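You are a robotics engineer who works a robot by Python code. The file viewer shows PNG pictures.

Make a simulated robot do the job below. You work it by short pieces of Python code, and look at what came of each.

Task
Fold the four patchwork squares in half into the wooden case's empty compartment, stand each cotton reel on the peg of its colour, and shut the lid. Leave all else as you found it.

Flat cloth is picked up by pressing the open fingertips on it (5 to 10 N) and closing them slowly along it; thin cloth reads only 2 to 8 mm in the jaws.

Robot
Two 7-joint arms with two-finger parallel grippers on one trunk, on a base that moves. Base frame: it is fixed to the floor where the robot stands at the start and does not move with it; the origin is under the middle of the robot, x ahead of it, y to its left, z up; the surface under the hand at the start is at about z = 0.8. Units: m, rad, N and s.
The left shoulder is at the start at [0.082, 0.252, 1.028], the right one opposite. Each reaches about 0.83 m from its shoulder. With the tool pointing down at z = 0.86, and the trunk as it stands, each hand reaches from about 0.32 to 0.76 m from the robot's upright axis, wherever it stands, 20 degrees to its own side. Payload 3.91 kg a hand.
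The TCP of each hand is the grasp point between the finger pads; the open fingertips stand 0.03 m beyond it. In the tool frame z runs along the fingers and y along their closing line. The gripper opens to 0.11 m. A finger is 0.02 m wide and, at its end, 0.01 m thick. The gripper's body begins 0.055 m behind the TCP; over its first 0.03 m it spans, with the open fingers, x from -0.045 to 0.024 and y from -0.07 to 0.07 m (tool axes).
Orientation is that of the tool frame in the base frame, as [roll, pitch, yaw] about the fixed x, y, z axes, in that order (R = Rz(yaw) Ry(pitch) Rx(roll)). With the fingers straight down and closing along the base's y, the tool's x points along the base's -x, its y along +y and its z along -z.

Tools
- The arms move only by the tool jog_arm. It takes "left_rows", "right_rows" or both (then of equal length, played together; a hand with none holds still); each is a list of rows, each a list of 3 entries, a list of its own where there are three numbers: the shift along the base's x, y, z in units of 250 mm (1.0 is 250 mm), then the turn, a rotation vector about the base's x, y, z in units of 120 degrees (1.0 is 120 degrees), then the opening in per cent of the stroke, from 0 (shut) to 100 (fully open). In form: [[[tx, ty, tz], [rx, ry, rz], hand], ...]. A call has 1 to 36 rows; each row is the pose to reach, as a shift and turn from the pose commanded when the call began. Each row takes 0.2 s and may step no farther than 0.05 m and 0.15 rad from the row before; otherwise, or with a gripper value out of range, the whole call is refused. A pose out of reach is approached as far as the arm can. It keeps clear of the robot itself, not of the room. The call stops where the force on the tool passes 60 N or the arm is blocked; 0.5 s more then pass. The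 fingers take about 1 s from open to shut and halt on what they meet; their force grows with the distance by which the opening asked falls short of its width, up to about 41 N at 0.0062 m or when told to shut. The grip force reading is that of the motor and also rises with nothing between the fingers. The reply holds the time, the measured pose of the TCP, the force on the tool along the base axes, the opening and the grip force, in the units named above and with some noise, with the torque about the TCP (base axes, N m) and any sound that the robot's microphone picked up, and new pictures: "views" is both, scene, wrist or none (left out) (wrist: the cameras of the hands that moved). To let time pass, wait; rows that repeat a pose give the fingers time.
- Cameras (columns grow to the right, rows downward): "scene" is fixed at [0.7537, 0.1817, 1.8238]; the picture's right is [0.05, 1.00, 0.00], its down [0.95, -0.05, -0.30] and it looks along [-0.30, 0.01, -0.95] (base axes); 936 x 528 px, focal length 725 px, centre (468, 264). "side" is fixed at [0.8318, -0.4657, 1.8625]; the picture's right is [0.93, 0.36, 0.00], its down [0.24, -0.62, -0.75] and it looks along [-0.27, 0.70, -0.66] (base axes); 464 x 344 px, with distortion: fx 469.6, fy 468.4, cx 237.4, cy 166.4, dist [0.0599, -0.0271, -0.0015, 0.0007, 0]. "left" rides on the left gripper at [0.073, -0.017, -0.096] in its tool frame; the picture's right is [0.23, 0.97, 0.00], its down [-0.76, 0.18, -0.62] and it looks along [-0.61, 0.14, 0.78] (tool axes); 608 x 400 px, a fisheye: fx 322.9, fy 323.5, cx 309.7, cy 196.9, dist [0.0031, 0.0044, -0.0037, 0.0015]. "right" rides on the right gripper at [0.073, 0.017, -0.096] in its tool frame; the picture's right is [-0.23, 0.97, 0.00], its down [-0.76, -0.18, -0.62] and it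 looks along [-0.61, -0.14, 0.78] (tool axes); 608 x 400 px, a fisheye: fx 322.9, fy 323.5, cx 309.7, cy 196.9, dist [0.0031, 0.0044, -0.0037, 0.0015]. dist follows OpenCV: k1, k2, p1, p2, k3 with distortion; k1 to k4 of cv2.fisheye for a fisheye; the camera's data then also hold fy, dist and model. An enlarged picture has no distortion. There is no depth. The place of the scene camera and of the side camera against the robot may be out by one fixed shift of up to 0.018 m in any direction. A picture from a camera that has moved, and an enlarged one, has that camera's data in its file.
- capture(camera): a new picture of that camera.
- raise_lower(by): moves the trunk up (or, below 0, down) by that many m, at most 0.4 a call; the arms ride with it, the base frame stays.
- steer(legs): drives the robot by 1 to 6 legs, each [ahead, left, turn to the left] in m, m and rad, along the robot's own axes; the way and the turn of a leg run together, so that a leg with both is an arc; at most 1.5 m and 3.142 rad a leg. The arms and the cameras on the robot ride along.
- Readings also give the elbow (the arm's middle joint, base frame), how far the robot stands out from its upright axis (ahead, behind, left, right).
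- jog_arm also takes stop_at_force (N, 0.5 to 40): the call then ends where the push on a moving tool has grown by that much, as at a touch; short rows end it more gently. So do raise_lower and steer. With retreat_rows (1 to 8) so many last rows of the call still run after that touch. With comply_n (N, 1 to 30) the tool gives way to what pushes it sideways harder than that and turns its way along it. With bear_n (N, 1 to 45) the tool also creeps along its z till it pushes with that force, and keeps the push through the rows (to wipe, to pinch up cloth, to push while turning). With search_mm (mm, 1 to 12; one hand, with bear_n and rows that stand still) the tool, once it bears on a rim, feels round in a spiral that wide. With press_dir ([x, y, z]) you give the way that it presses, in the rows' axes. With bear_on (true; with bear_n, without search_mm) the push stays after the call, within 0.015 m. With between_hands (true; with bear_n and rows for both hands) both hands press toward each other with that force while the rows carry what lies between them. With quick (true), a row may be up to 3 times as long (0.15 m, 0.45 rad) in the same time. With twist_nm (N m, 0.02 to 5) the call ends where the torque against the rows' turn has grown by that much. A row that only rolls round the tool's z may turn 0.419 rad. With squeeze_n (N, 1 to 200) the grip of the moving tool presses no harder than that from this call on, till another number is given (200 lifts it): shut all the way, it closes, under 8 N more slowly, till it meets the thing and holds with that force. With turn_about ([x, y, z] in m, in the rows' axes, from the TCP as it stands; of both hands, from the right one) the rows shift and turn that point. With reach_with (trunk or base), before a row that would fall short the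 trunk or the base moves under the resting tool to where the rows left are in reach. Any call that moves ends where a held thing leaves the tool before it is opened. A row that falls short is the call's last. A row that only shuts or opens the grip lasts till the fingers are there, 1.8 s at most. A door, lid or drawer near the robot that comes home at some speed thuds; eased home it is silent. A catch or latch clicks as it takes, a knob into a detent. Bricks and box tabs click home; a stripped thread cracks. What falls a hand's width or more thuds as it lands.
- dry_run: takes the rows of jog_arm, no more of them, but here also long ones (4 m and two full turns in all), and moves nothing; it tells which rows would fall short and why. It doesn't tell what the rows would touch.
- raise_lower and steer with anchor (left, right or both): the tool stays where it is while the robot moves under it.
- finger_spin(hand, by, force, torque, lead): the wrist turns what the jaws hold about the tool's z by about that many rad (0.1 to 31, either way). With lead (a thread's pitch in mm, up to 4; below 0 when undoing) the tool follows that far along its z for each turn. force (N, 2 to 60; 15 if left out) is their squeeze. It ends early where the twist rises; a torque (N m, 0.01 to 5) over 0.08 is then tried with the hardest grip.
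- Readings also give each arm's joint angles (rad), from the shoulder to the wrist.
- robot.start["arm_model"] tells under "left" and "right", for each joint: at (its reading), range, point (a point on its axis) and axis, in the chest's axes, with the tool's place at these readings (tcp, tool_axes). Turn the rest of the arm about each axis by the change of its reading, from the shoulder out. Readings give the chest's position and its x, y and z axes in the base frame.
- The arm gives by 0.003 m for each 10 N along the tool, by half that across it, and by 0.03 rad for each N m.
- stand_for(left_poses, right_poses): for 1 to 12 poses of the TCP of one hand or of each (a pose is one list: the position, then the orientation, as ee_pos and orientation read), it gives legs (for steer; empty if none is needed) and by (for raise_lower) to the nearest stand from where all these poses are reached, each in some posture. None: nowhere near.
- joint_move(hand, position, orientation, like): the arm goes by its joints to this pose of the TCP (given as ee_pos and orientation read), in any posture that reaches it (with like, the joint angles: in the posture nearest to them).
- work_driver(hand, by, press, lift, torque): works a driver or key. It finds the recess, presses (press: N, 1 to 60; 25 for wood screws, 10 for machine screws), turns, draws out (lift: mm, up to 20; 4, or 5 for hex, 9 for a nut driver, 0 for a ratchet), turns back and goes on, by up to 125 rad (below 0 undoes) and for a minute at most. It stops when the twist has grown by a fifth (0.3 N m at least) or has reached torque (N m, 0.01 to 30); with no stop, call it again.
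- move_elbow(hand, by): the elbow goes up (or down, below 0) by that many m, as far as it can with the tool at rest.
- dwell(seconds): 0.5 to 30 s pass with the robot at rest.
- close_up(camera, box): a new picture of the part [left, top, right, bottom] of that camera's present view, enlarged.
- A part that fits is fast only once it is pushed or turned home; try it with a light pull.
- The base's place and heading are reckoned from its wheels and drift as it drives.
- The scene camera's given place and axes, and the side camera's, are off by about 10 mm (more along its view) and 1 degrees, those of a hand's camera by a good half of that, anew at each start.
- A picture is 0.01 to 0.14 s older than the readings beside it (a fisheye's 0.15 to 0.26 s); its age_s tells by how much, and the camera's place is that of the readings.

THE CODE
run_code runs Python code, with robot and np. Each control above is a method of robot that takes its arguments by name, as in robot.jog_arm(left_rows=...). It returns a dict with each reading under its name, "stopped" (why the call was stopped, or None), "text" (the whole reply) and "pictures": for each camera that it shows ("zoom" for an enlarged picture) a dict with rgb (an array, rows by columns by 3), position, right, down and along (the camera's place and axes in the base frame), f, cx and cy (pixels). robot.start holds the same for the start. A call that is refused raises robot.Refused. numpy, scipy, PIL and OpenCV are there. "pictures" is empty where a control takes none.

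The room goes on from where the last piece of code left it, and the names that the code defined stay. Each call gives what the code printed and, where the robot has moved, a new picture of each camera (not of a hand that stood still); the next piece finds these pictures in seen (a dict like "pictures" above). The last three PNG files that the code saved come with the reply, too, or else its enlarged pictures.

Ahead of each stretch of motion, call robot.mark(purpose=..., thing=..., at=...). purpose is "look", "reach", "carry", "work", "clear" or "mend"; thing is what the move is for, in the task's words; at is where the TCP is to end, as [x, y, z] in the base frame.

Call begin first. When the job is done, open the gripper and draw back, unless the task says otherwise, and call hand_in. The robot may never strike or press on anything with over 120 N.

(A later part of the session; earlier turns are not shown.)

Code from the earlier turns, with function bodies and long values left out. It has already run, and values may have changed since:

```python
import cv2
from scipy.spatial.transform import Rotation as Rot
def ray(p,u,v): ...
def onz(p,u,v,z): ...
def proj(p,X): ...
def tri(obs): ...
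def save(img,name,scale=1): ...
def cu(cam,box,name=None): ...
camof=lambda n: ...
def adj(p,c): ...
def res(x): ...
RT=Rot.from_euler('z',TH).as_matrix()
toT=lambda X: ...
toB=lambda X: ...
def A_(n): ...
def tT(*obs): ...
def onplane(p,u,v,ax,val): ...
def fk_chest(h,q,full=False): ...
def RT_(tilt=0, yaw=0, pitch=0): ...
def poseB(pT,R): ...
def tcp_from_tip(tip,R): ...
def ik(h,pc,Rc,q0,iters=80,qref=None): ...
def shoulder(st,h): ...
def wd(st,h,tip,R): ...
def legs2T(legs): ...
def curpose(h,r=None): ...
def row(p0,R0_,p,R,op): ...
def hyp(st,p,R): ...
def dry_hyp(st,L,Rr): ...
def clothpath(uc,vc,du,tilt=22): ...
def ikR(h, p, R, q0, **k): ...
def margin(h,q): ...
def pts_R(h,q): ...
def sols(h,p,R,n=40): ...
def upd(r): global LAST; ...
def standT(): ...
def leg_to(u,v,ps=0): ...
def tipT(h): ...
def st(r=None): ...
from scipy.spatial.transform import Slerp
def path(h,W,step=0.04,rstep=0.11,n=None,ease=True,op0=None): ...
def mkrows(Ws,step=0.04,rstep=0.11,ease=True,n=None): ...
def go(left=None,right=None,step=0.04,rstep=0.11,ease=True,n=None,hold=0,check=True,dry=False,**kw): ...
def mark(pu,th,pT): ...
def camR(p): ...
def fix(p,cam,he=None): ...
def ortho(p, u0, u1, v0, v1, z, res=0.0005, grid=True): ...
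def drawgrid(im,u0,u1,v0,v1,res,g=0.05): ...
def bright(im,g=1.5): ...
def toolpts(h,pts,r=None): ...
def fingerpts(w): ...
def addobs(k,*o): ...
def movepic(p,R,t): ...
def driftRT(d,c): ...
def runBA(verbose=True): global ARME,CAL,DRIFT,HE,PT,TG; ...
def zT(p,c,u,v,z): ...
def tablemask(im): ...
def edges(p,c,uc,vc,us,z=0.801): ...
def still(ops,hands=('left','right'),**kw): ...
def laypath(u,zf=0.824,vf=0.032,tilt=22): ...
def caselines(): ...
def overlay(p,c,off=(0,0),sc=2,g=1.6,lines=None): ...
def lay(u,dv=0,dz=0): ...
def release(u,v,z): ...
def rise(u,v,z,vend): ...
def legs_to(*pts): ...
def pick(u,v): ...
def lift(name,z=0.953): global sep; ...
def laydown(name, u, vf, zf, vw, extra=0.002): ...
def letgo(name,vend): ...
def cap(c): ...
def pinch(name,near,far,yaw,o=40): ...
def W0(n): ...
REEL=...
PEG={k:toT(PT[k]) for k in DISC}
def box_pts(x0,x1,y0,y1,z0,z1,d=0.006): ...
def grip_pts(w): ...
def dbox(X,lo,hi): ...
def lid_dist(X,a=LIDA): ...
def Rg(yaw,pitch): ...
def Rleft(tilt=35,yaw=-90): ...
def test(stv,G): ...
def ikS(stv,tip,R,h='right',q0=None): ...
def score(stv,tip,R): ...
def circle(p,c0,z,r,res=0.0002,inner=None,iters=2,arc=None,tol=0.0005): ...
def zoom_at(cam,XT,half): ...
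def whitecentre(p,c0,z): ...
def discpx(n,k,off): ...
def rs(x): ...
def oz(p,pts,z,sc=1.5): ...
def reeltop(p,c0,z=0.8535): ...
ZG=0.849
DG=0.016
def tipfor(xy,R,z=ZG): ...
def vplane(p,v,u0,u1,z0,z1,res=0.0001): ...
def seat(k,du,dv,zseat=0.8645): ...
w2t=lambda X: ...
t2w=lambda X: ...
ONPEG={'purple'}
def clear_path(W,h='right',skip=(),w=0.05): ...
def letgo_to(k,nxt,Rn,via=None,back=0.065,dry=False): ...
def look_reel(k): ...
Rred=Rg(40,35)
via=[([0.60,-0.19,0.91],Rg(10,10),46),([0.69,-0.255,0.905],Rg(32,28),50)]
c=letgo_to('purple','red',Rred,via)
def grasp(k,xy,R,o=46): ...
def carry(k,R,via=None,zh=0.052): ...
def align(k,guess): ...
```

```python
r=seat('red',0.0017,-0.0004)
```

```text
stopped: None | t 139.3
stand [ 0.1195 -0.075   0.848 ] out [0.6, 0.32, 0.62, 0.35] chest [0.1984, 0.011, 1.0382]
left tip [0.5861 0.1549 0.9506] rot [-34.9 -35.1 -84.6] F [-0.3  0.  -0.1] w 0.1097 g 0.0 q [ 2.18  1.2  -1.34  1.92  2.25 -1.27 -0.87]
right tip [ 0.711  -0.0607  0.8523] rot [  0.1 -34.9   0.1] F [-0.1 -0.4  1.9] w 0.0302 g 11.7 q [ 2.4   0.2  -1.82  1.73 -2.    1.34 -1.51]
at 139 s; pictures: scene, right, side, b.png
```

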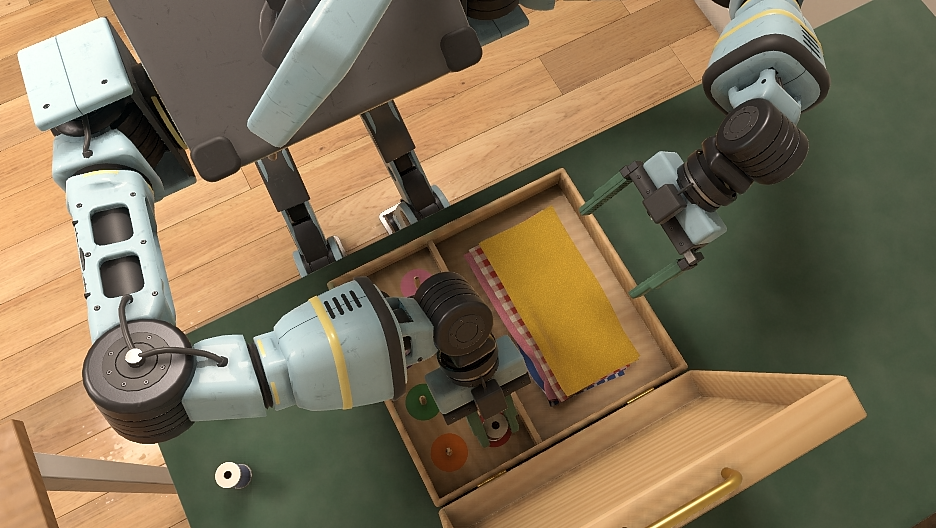

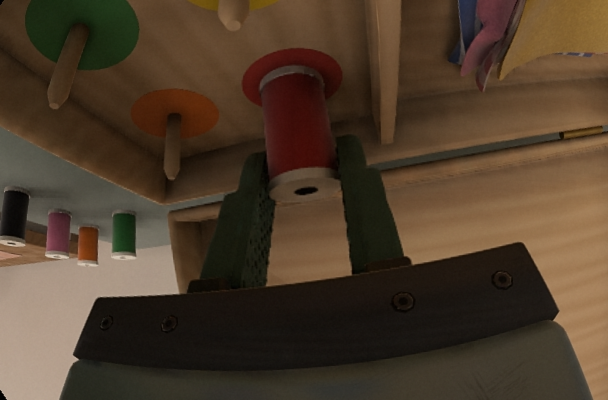

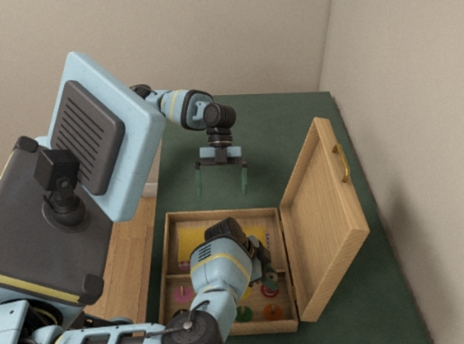

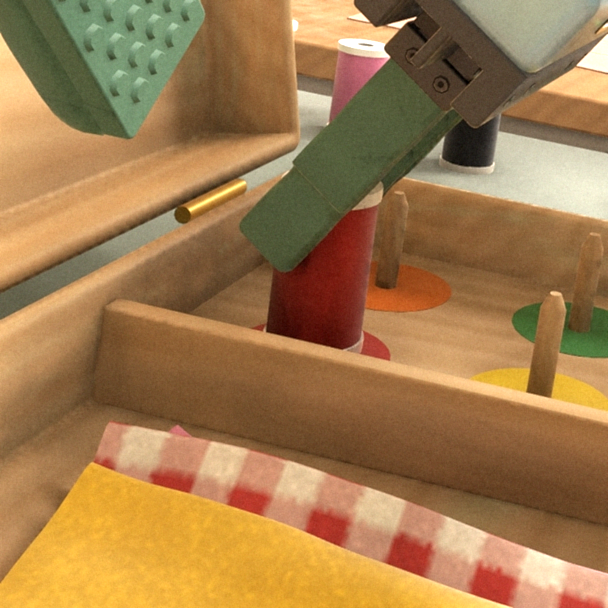

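```python
p=cu('right',[420,0,608,130]);save(bright(p['rgb'],2),'stack.png',1.5)
ONPEG.add('red')
Ror=Rg(-20,28)
c=letgo_to('red','orange',Ror,via=[([0.705,-0.16,0.905],Rg(-3,33),46),([0.745,-0.30,0.91],Rg(-12,30),50)])
```

```text
clear {'case': 0.02}
stopped: None | t 143.0
stand [ 0.1195 -0.075   0.848 ] out [0.76, 0.32, 0.62, 0.49] chest [0.1979, 0.0108, 1.04]
left tip [0.5861 0.1548 0.9506] rot [-34.9 -35.1 -84.7] F [-0.3 -0.1 -0.3] w 0.1097 g 0.0 q [ 2.17  1.2  -1.34  1.92  2.24 -1.27 -0.88]
right tip [ 0.8678 -0.3892  0.8925] rot [ -4.9 -27.6 -19.6] F [ 0.  -0.2  0.3] w 0.0542 g 0.1 q [ 2.39  0.61 -1.79  1.15 -1.76  1.26 -2.19]
orange (array([ 0.8902, -0.3999,  0.8535]), np.float64(0.0051037310841730125), 1.0) expected [ 0.8902 -0.3971  0.8543]
at 143 s; pictures: scene, right, side, stack.png, reel.png
```

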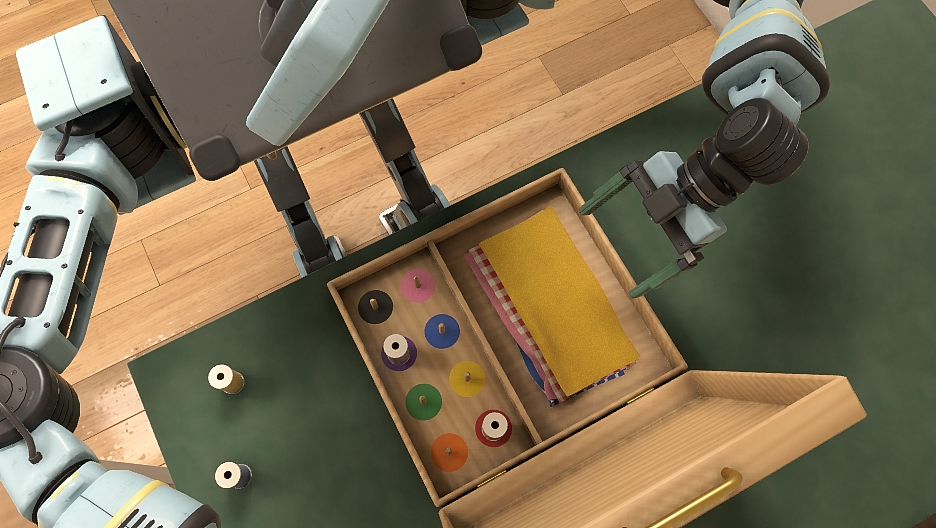

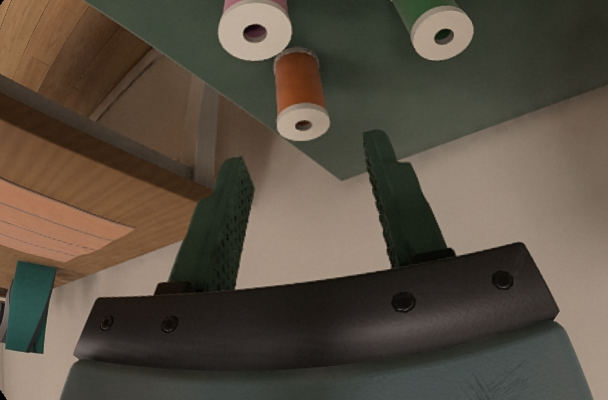

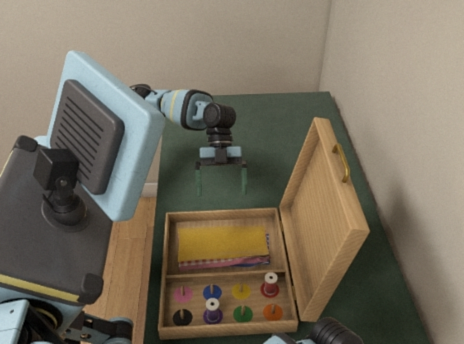

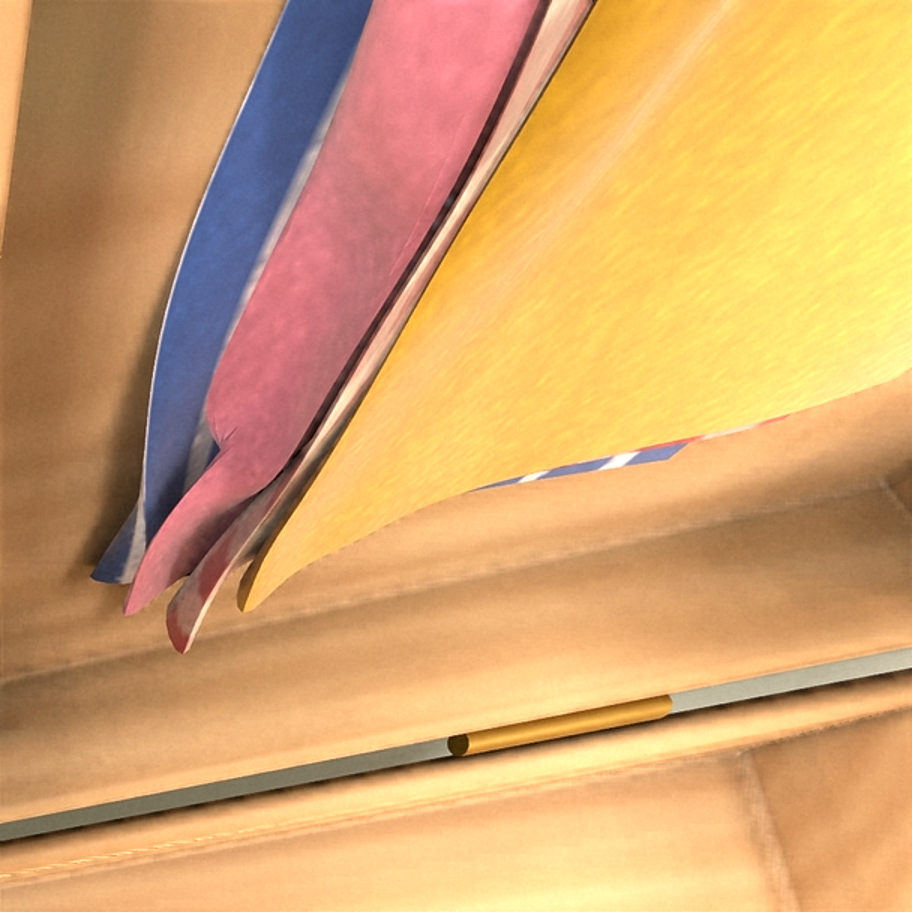

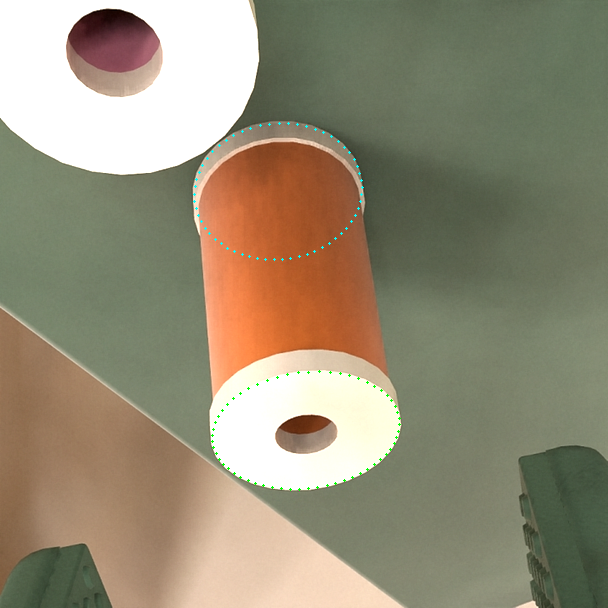

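```python
def seatcheck(k,R):
    t=tipfor(w2t(PEG[k]),R,0.8645);X=t2w(grip_pts(0.05)@R.T+t-0.03*R[:,2]);m={'lid':lid_dist(X)}
    for j in ONPEG:m[j]=np.hypot(np.maximum(np.hypot(X[:,0]-PEG[j][0],X[:,1]-PEG[j][1])-0.0155,0),np.maximum(X[:,2]-0.871,0)).min()
    return {a:round(float(b),3) for a,b in m.items() if b<0.03}
print(seatcheck('orange',Rg(0,28)))
grasp('orange',c,Ror)
top,disc,pr,pl=carry('orange',Rg(0,28),via=[([0.88,-0.395,0.905],Rg(-19,28),0),([0.76,-0.31,0.912],Rg(-10,28),0),([0.713,-0.20,0.908],Rg(-3,28),0)])
```

```text
{'purple': 0.025, 'red': 0.007}
clear {'black': 0.027}
stopped: None | t 146.5
stand [ 0.1195 -0.075   0.848 ] out [0.79, 0.32, 0.62, 0.47] chest [0.198, 0.0109, 1.0399]
left tip [0.5862 0.1548 0.9505] rot [-34.9 -35.1 -84.6] F [-0.5 -0.2 -0.5] w 0.1097 g 0.0 q [ 2.17  1.2  -1.34  1.92  2.25 -1.27 -0.88]
right tip [ 0.8984 -0.4025  0.8355] rot [ -4.9 -27.5 -19.6] F [-0.1  0.   0.3] w 0.03 g 12.1 q [ 2.26  0.53 -1.79  0.94 -1.76  1.14 -2.29]
clear {}
stopped: None | t 149.5
stand [ 0.1195 -0.075   0.848 ] out [0.6, 0.32, 0.62, 0.42] chest [0.1981, 0.0111, 1.0392]
left tip [0.5862 0.155  0.9505] rot [-34.9 -35.1 -84.6] F [-0.2 -0.2 -0.1] w 0.1097 g 0.2 q [ 2.18  1.2  -1.34  1.92  2.25 -1.27 -0.88]
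right tip [ 0.7078 -0.1257  0.9018] rot [  0.  -28.   -0.1] F [ 0.1 -0.2 -0.2] w 0.03 g 12.1 q [ 2.49  0.39 -1.75  1.78 -1.78  1.37 -1.71]
grip pt [ 0.7003 -0.1257  0.9159] top [ 0.6973 -0.1255  0.9204] 1.0 disc [ 0.7013 -0.1242  0.8155] 0.0244 0.93 diff [0.004  0.0013]
at 150 s; pictures: scene, right, side, al.png
```

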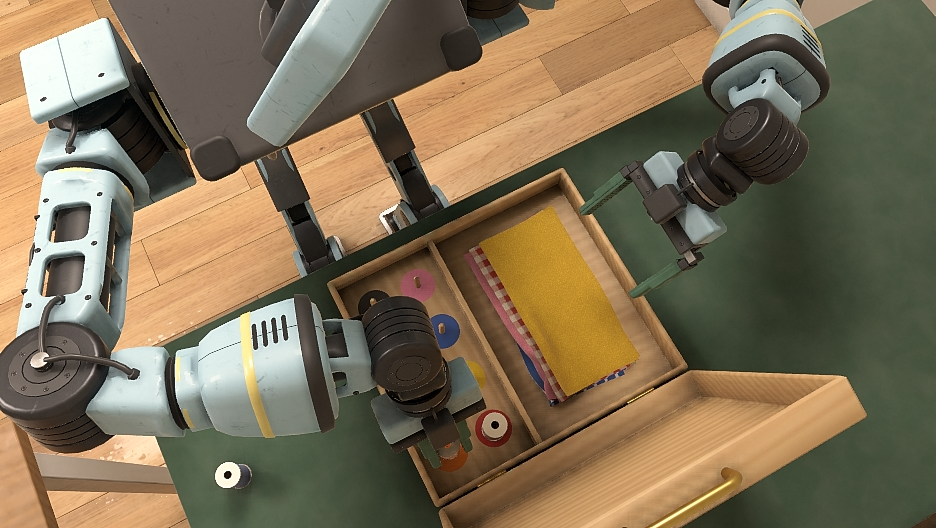

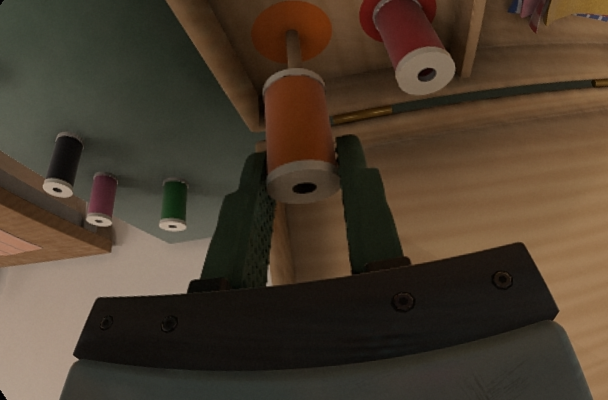

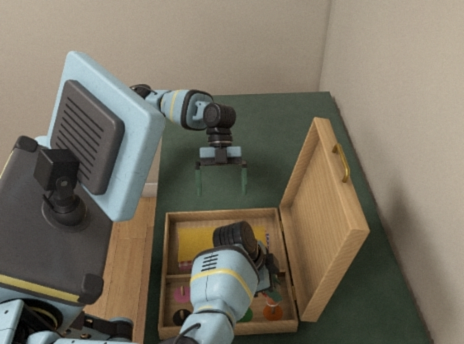

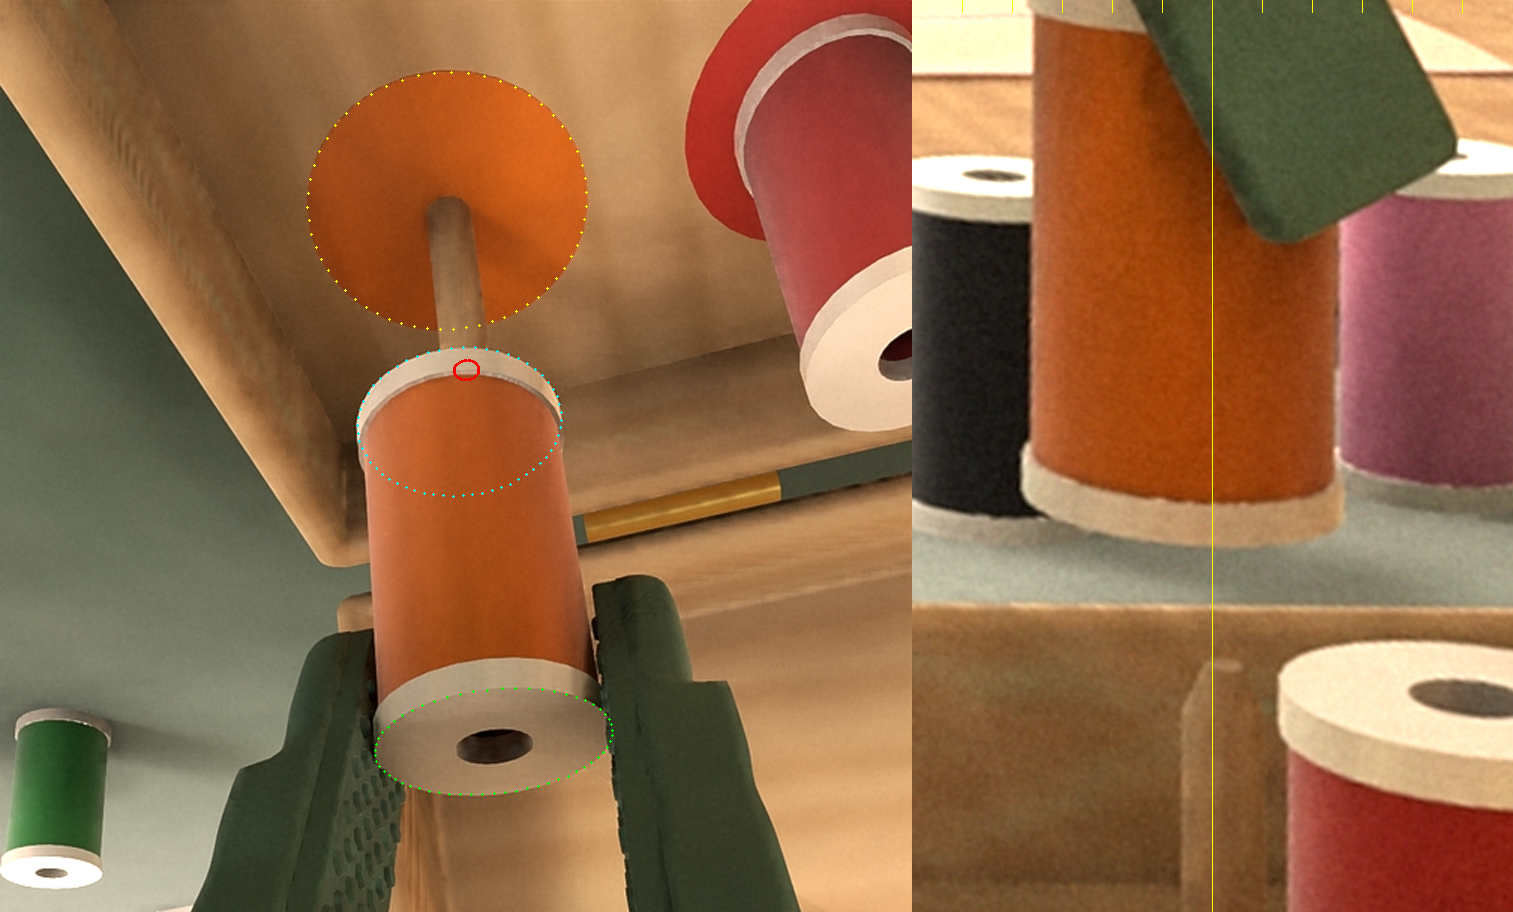

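```python
def letgo_to(k,nxt,Rn,via=None,back=0.065):
    ONPEG.add(k)
    t=tipT('right');R=RT.T@curpose('right')[1]
    hv=tipfor(w2t(REEL[nxt]),Rn)-back*Rn[:,2]
    up=t+[0,0,0.038]
    W=[(up,R,40)]+(via if via is not None else [(np.r_[up[:2]*0.75+hv[:2]*0.25,0.905],R,46)])+[(hv,Rn,50)]
    print('clear',clear_path(W,skip=(k,),w=0.046))
    mark('clear',k+' cotton reel',t-0.03*R[:,2]);still([40],hands=('right',))
    mark('reach',nxt+' cotton reel',hv-0.03*Rn[:,2])
    r=go(right=W,step=0.04,rstep=0.12,hold=1);st(r)
    return look_reel(nxt)
def seated(r):
    R=RT.T@curpose('right')[1];g=tipT('right')-DG*R[:,2];return g[2]<0.8675
r=seat('orange',0.0038,0.0013)
assert seated(r)
Rgr=Rg(-10,24)
c=letgo_to('orange','green',Rgr,via=[([0.715,-0.20,0.902],Rg(-3,27),46),([0.765,-0.29,0.905],Rg(-8,25),50)])
```

```text
stopped: None | t 152.1
stand [ 0.1195 -0.075   0.848 ] out [0.6, 0.32, 0.62, 0.42] chest [0.1981, 0.0107, 1.0392]
left tip [0.586  0.1547 0.9506] rot [-34.9 -35.1 -84.6] F [-0.1 -0.5 -0.5] w 0.1097 g 0.0 q [ 2.18  1.2  -1.34  1.92  2.25 -1.27 -0.88]
right tip [ 0.7121 -0.1247  0.8512] rot [  0.  -28.   -0.1] F [-0.3 -2.2  0.7] w 0.03 g 12.6 q [ 2.4   0.38 -1.8   1.78 -1.88  1.32 -1.66]
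clear {'case': 0.013, 'red': 0.009}
stopped: None | t 155.0
stand [ 0.1195 -0.075   0.848 ] out [0.74, 0.32, 0.62, 0.47] chest [0.1984, 0.0114, 1.0377]
left tip [0.5864 0.1549 0.9504] rot [-34.9 -35.1 -84.6] F [ 0.   0.  -0.2] w 0.1097 g 0.0 q [ 2.18  1.2  -1.34  1.92  2.25 -1.27 -0.87]
right tip [ 0.8479 -0.3033  0.8939] rot [ -2.  -24.   -9.8] F [ 0.1 -0.   0.2] w 0.0541 g 0.1 q [ 2.4   0.52 -1.76  1.22 -1.69  1.3  -2.24]
green (array([ 0.8736, -0.3085,  0.8535]), np.float64(0.005076458055974829), 1.0) expected [ 0.8679 -0.3062  0.8543]
at 155 s; pictures: scene, right, side, b.png, reel.png
```

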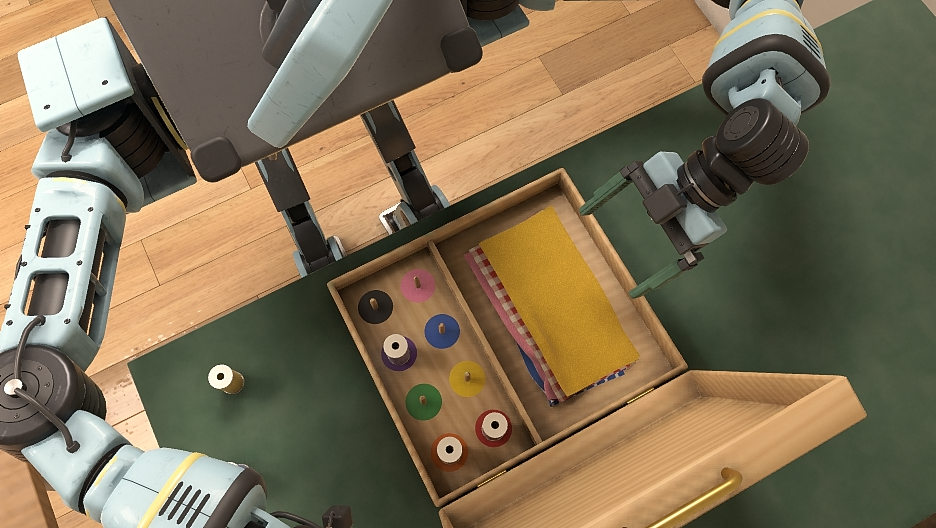

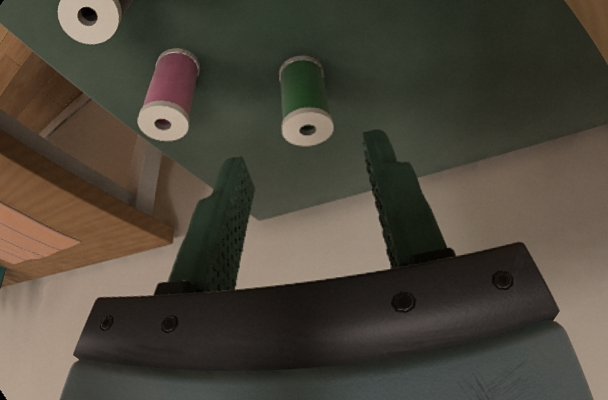

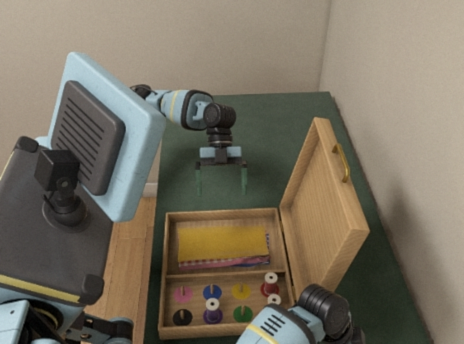

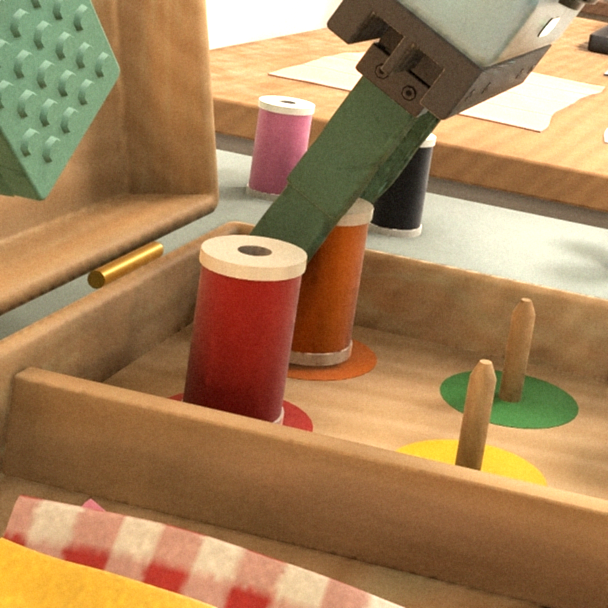

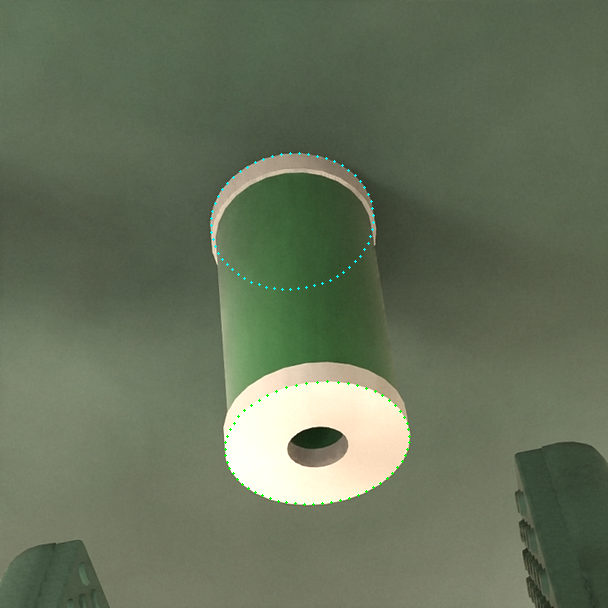

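```python
def reel_clear(W,k):
    rows=mkrows({'right':W},0.01,0.05)['right_rows'];p0,Rc=curpose('right');m={}
    for a,b,c in rows:
        R=Rot.from_rotvec(np.array(b)*np.radians(120)).as_matrix()@Rc;g=t2w(toT(p0+np.array(a)*0.25+(0.03-DG)*R[:,2]));zb=g[2]-0.049
        obs=[(j,PEG[j],0.871,0.0155) for j in ONPEG]+[(j,REEL[j],0.854,0.0155) for j in REEL if j not in ONPEG and j!=k]+[('peg'+j,PEG[j],0.852,0.004) for j in PEG if j not in ONPEG]
        for j,c_,zt,rr in obs:m[j]=min(m.get(j,9),np.hypot(max(np.hypot(*(g-c_)[:2])-0.0155-rr,0),max(zb-zt,0)))
        m['wall']=min(m.get('wall',9),np.hypot(max(dbox(g[None]*[1,1,0],[0.422,-0.183,0],[0.751,-0.172,0])[0]-0.0155,0),max(zb-0.8434,0)))
    return {a:round(float(b),3) for a,b in m.items() if b<0.02}
def carry(k,R,via,zh=0.05):
    peg=w2t(PEG[k]);t=tipT('right');R1=RT.T@curpose('right')[1];e=tipfor(peg+[0.0015,0,0],R,ZG+0.016+zh)
    mark('carry',k+' cotton reel',e-0.03*R[:,2])
    W=[(t+[0,0,0.04],R1,0)]+via+[(e,R,0)];a,b=clear_path(W,skip=(k,),w=0.031),reel_clear(W,k);print('clear',a,b)
    assert min(list(a.values())+list(b.values())+[1])>0.008
    r=go(right=W,step=0.038,rstep=0.12,hold=2);st(r)
    return align(k,peg)
print(seatcheck('green',Rg(0,24)))
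grasp('green',c-[0.0015,0,0],Rgr)
top,disc,pr,pl=carry('green',Rg(0,24),via=[([0.85,-0.305,0.90],Rg(-10,24),0),([0.72,-0.27,0.905],Rg(-5,24),0),([0.65,-0.20,0.905],Rg(-1,24),0)])
```

```text
{}
clear {'pink': 0.026}
stopped: None | t 158.4
stand [ 0.1195 -0.075   0.848 ] out [0.77, 0.32, 0.62, 0.45] chest [0.1981, 0.0109, 1.0396]
left tip [0.5862 0.1548 0.9505] rot [-34.9 -35.1 -84.6] F [-0.  -0.1  0. ] w 0.1097 g 0.0 q [ 2.17  1.2  -1.34  1.92  2.25 -1.27 -0.88]
right tip [ 0.8788 -0.309   0.8342] rot [ -2.  -24.   -9.8] F [0.2 0.1 0.3] w 0.0295 g 11.6 q [ 2.28  0.45 -1.79  1.03 -1.7   1.18 -2.31]
clear {} {'peggreen': 0.014}
stopped: None | t 161.4
stand [ 0.1195 -0.075   0.848 ] out [0.54, 0.32, 0.62, 0.43] chest [0.1981, 0.0107, 1.04]
left tip [0.5862 0.1546 0.9505] rot [-34.9 -35.1 -84.6] F [-0.3 -0.3 -0.1] w 0.1097 g 0.1 q [ 2.17  1.2  -1.34  1.92  2.24 -1.27 -0.88]
right tip [ 0.6364 -0.1282  0.9001] rot [ -0.1 -23.8  -0.2] F [-0.  -0.1 -0.4] w 0.0295 g 12.2 q [ 2.52  0.43 -1.74  1.98 -1.7   1.43 -1.56]
grip pt [ 0.63   -0.1282  0.9148] top [ 0.6254 -0.1281  0.9193] 1.0 disc [ 0.6279 -0.1288  0.8155] 0.0244 0.91 diff [ 0.0024 -0.0007]
at 161 s; pictures: scene, right, side, al.png
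```

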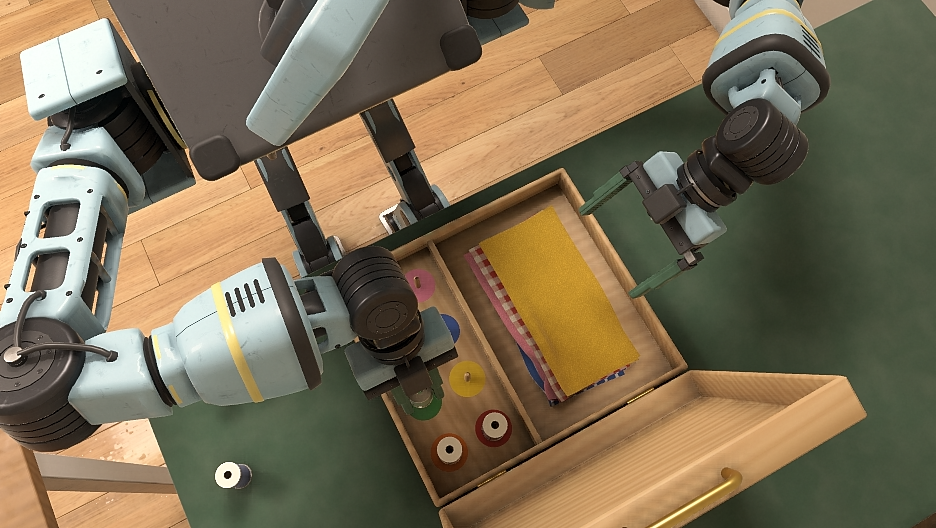

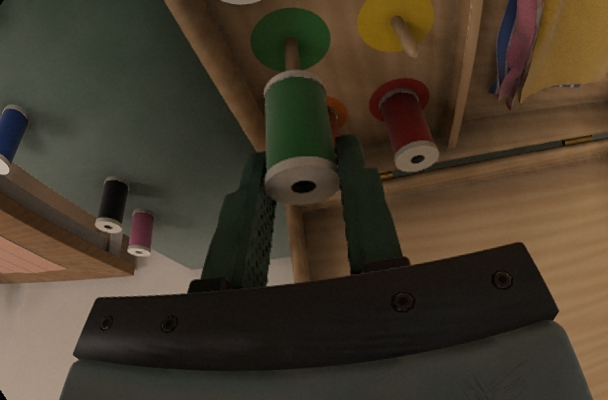

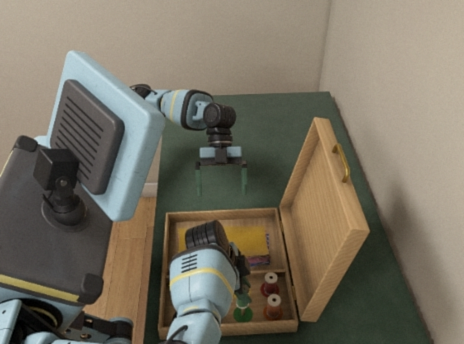

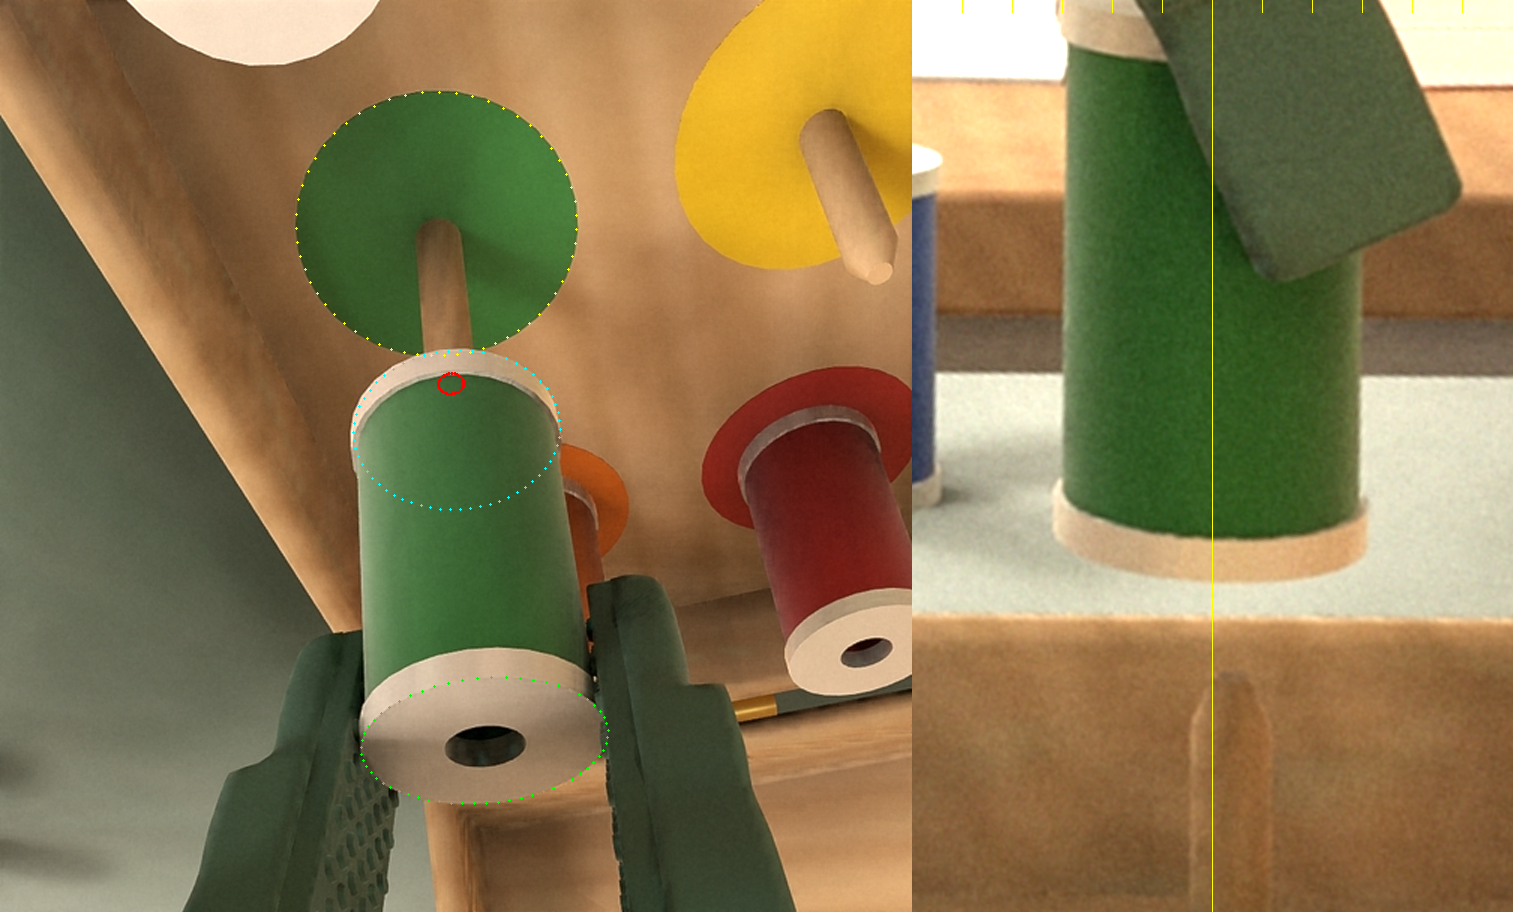

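```python
r=seat('green',0.0022,-0.0006)
assert seated(r)
c=letgo_to('green','yellow',Rg(0,0),via=[([0.61,-0.19,0.905],Rg(0,18),46),([0.53,-0.31,0.91],Rg(0,5),50)])
```

```text
stopped: None | t 163.8
stand [ 0.1195 -0.075   0.848 ] out [0.54, 0.32, 0.62, 0.43] chest [0.198, 0.0108, 1.04]
left tip [0.5862 0.1548 0.9505] rot [-34.9 -35.1 -84.6] F [-0.2 -0.2 -0.2] w 0.1097 g 0.1 q [ 2.17  1.2  -1.34  1.92  2.24 -1.27 -0.88]
right tip [ 0.638  -0.1288  0.85  ] rot [ -0.1 -23.8  -0.1] F [0. 0. 0.] w 0.0295 g 12.1 q [ 2.44  0.42 -1.79  2.   -1.81  1.38 -1.51]
clear {'case': 0.012}
stopped: None | t 166.8
stand [ 0.1195 -0.075   0.848 ] out [0.54, 0.32, 0.62, 0.62] chest [0.1979, 0.0107, 1.0402]
left tip [0.5861 0.1548 0.9505] rot [-34.9 -35.1 -84.6] F [ 0.   0.  -0.4] w 0.1097 g 0.1 q [ 2.17  1.2  -1.34  1.92  2.25 -1.27 -0.88]
right tip [ 0.4885 -0.3503  0.8977] rot [0.3 0.1 0. ] F [0.1 0.2 0.2] w 0.0545 g 0.1 q [ 2.57  1.21 -1.69  2.37 -1.28  1.65 -1.96]
yellow (array([ 0.4795, -0.3532,  0.8535]), np.float64(0.0049860609925431445), 1.0) expected [ 0.4884 -0.35    0.8543]
at 167 s; pictures: scene, right, side, b.png, reel.png
```

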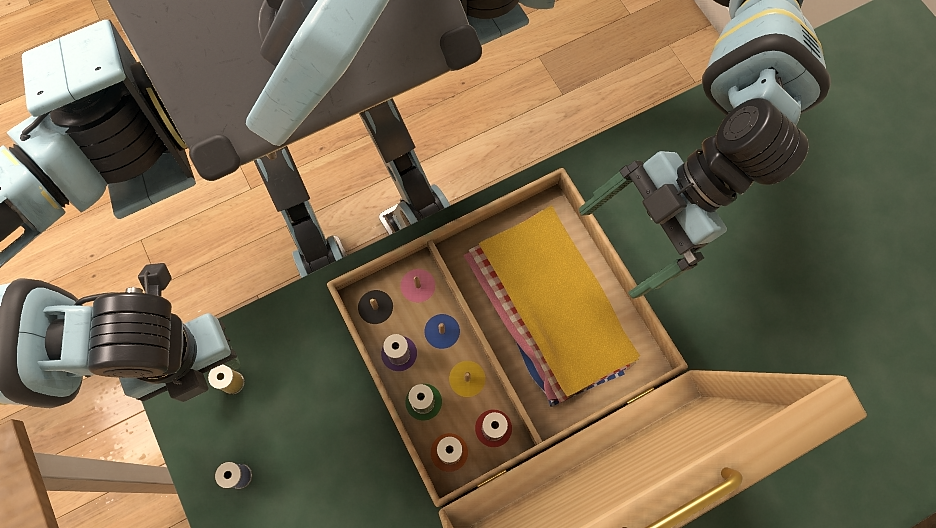

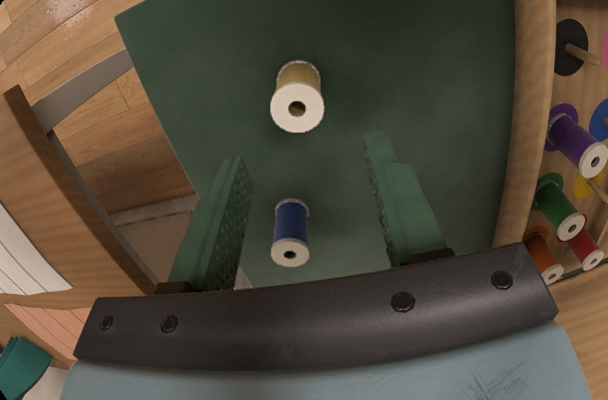

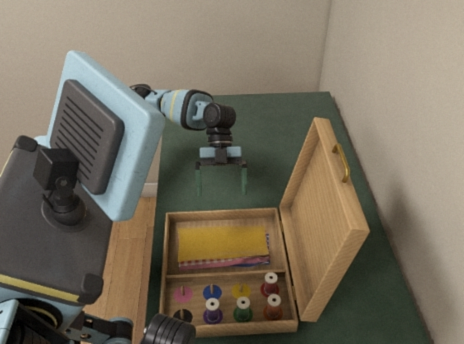

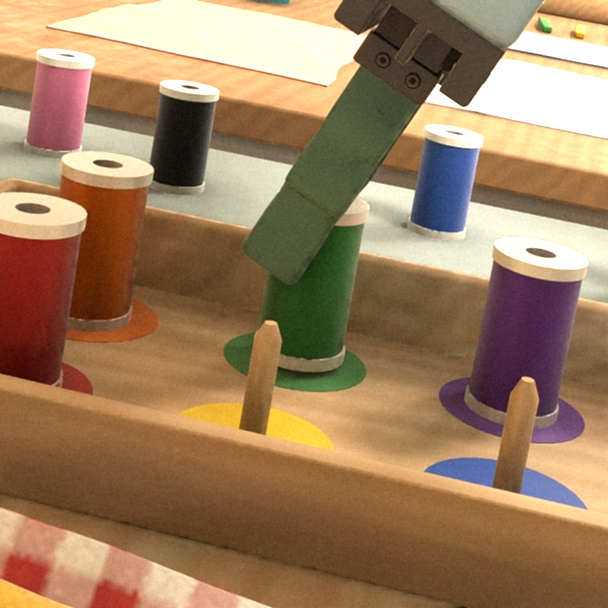

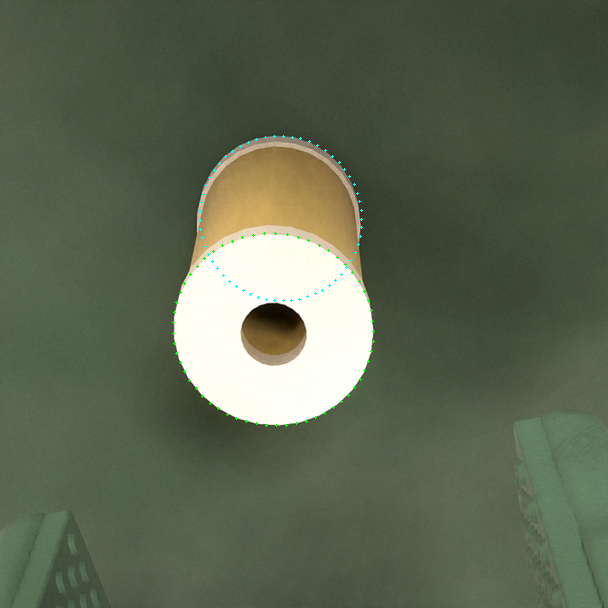

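```python
upd(robot.dwell(seconds=0.5));c=look_reel('yellow')
```

```text
yellow (array([ 0.4851, -0.3501,  0.8535]), np.float64(0.0050732035513965205), 1.0) expected [ 0.4884 -0.35    0.8543]
at 167 s; pictures: scene, side, reel.png
```

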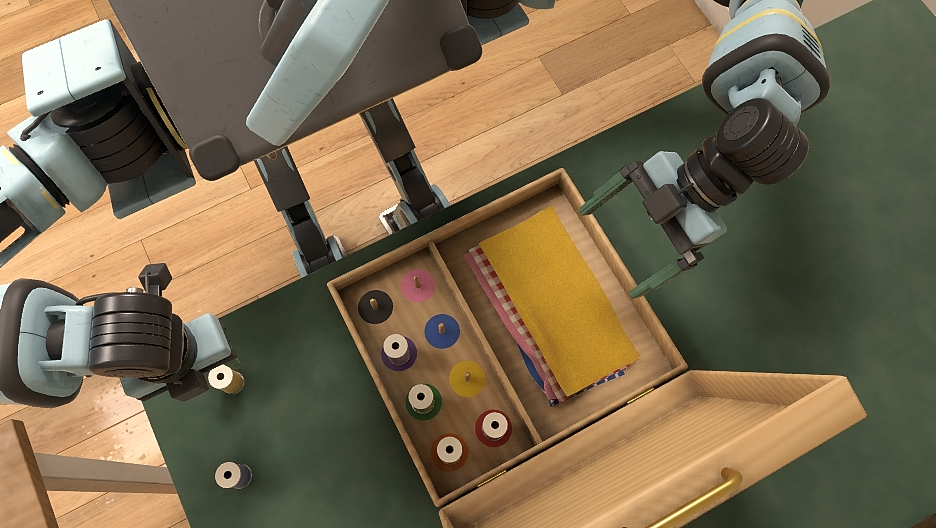

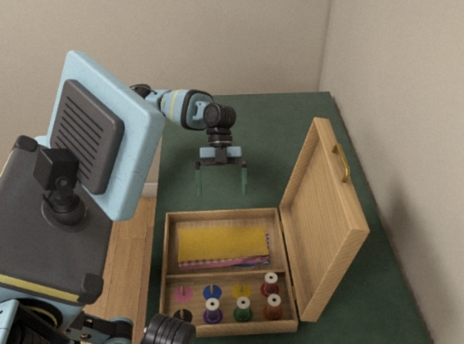

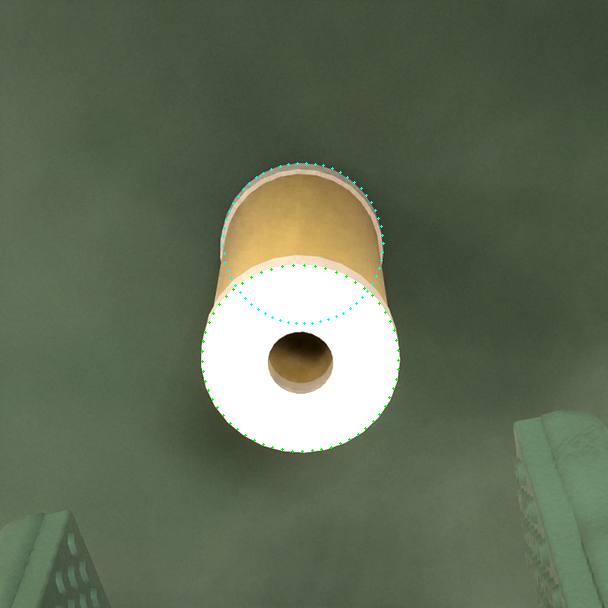

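```python
def carry(k,R,via,zh=0.05):
    peg=w2t(PEG[k]);t=tipT('right');R1=RT.T@curpose('right')[1];e=tipfor(peg+[0.0015,0,0],R,ZG+0.016+zh)
    mark('carry',k+' cotton reel',e-0.03*R[:,2])
    W=[(t+[0,0,0.04],R1,0)]+via+[(e,R,0)];a,b=clear_path(W,skip=(k,),w=0.031),reel_clear(W,k);print('clear',a,b)
    assert min(list(a.values())+list(b.values())+[1])>0.008
    r=go(right=W,step=0.038,rstep=0.12,hold=3);st(r)
    return align(k,peg)
def letgo_to(k,nxt,Rn,via,back=0.065):
    ONPEG.add(k)
    t=tipT('right');R=RT.T@curpose('right')[1]
    hv=tipfor(w2t(REEL[nxt]),Rn)-back*Rn[:,2]
    W=[(t+[0,0,0.038],R,40)]+via+[(hv,Rn,50)]
    print('clear',clear_path(W,skip=(k,),w=0.046))
    mark('clear',k+' cotton reel',t-0.03*R[:,2]);still([40],hands=('right',))
    mark('reach',nxt+' cotton reel',hv-0.03*Rn[:,2])
    r=go(right=W,step=0.04,rstep=0.12,hold=3);st(r)
    return look_reel(nxt)
R_=Rg(0,0);print(seatcheck('yellow',R_))
grasp('yellow',c,R_)
top,disc,pr,pl=carry('yellow',R_,via=[([0.515,-0.30,0.912],R_,0),([0.585,-0.16,0.922],R_,0),([0.621,-0.08,0.917],R_,0)])
```

```text
{'green': 0.007}
clear {}
stopped: None | t 170.8
stand [ 0.1195 -0.075   0.848 ] out [0.54, 0.32, 0.62, 0.62] chest [0.198, 0.011, 1.0394]
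left tip [0.5862 0.1548 0.9505] rot [-34.9 -35.1 -84.6] F [-0.1 -0.  -0.3] w 0.1097 g 0.0 q [ 2.17  1.2  -1.34  1.92  2.25 -1.27 -0.88]
right tip [ 0.485  -0.3497  0.8333] rot [ 0.3  0.1 -0.1] F [-0.   0.2  0. ] w 0.0296 g 12.5 q [ 2.46  1.23 -1.79  2.42 -1.46  1.53 -1.94]
clear {} {'green': 0.016, 'pegyellow': 0.014}
stopped: None | t 173.9
stand [ 0.1195 -0.075   0.848 ] out [0.56, 0.32, 0.62, 0.35] chest [0.198, 0.011, 1.0396]
left tip [0.5862 0.1548 0.9504] rot [-34.9 -35.1 -84.6] F [-0.1  0.  -0.3] w 0.1097 g 0.0 q [ 2.17  1.2  -1.34  1.92  2.25 -1.27 -0.88]
right tip [ 0.6272 -0.0625  0.8991] rot [-0.3 -0.2 -0.1] F [-0.1 -0.  -0.3] w 0.0296 g 11.7 q [ 2.48  0.19 -1.7   1.52 -1.27  1.52 -1.82]
grip pt [ 0.6272 -0.0624  0.9151] top [ 0.6266 -0.0623  0.9196] 1.0 disc [ 0.6258 -0.0625  0.8155] 0.0243 0.79 diff [-0.0007 -0.0002]
at 174 s; pictures: scene, right, side, al.png
```

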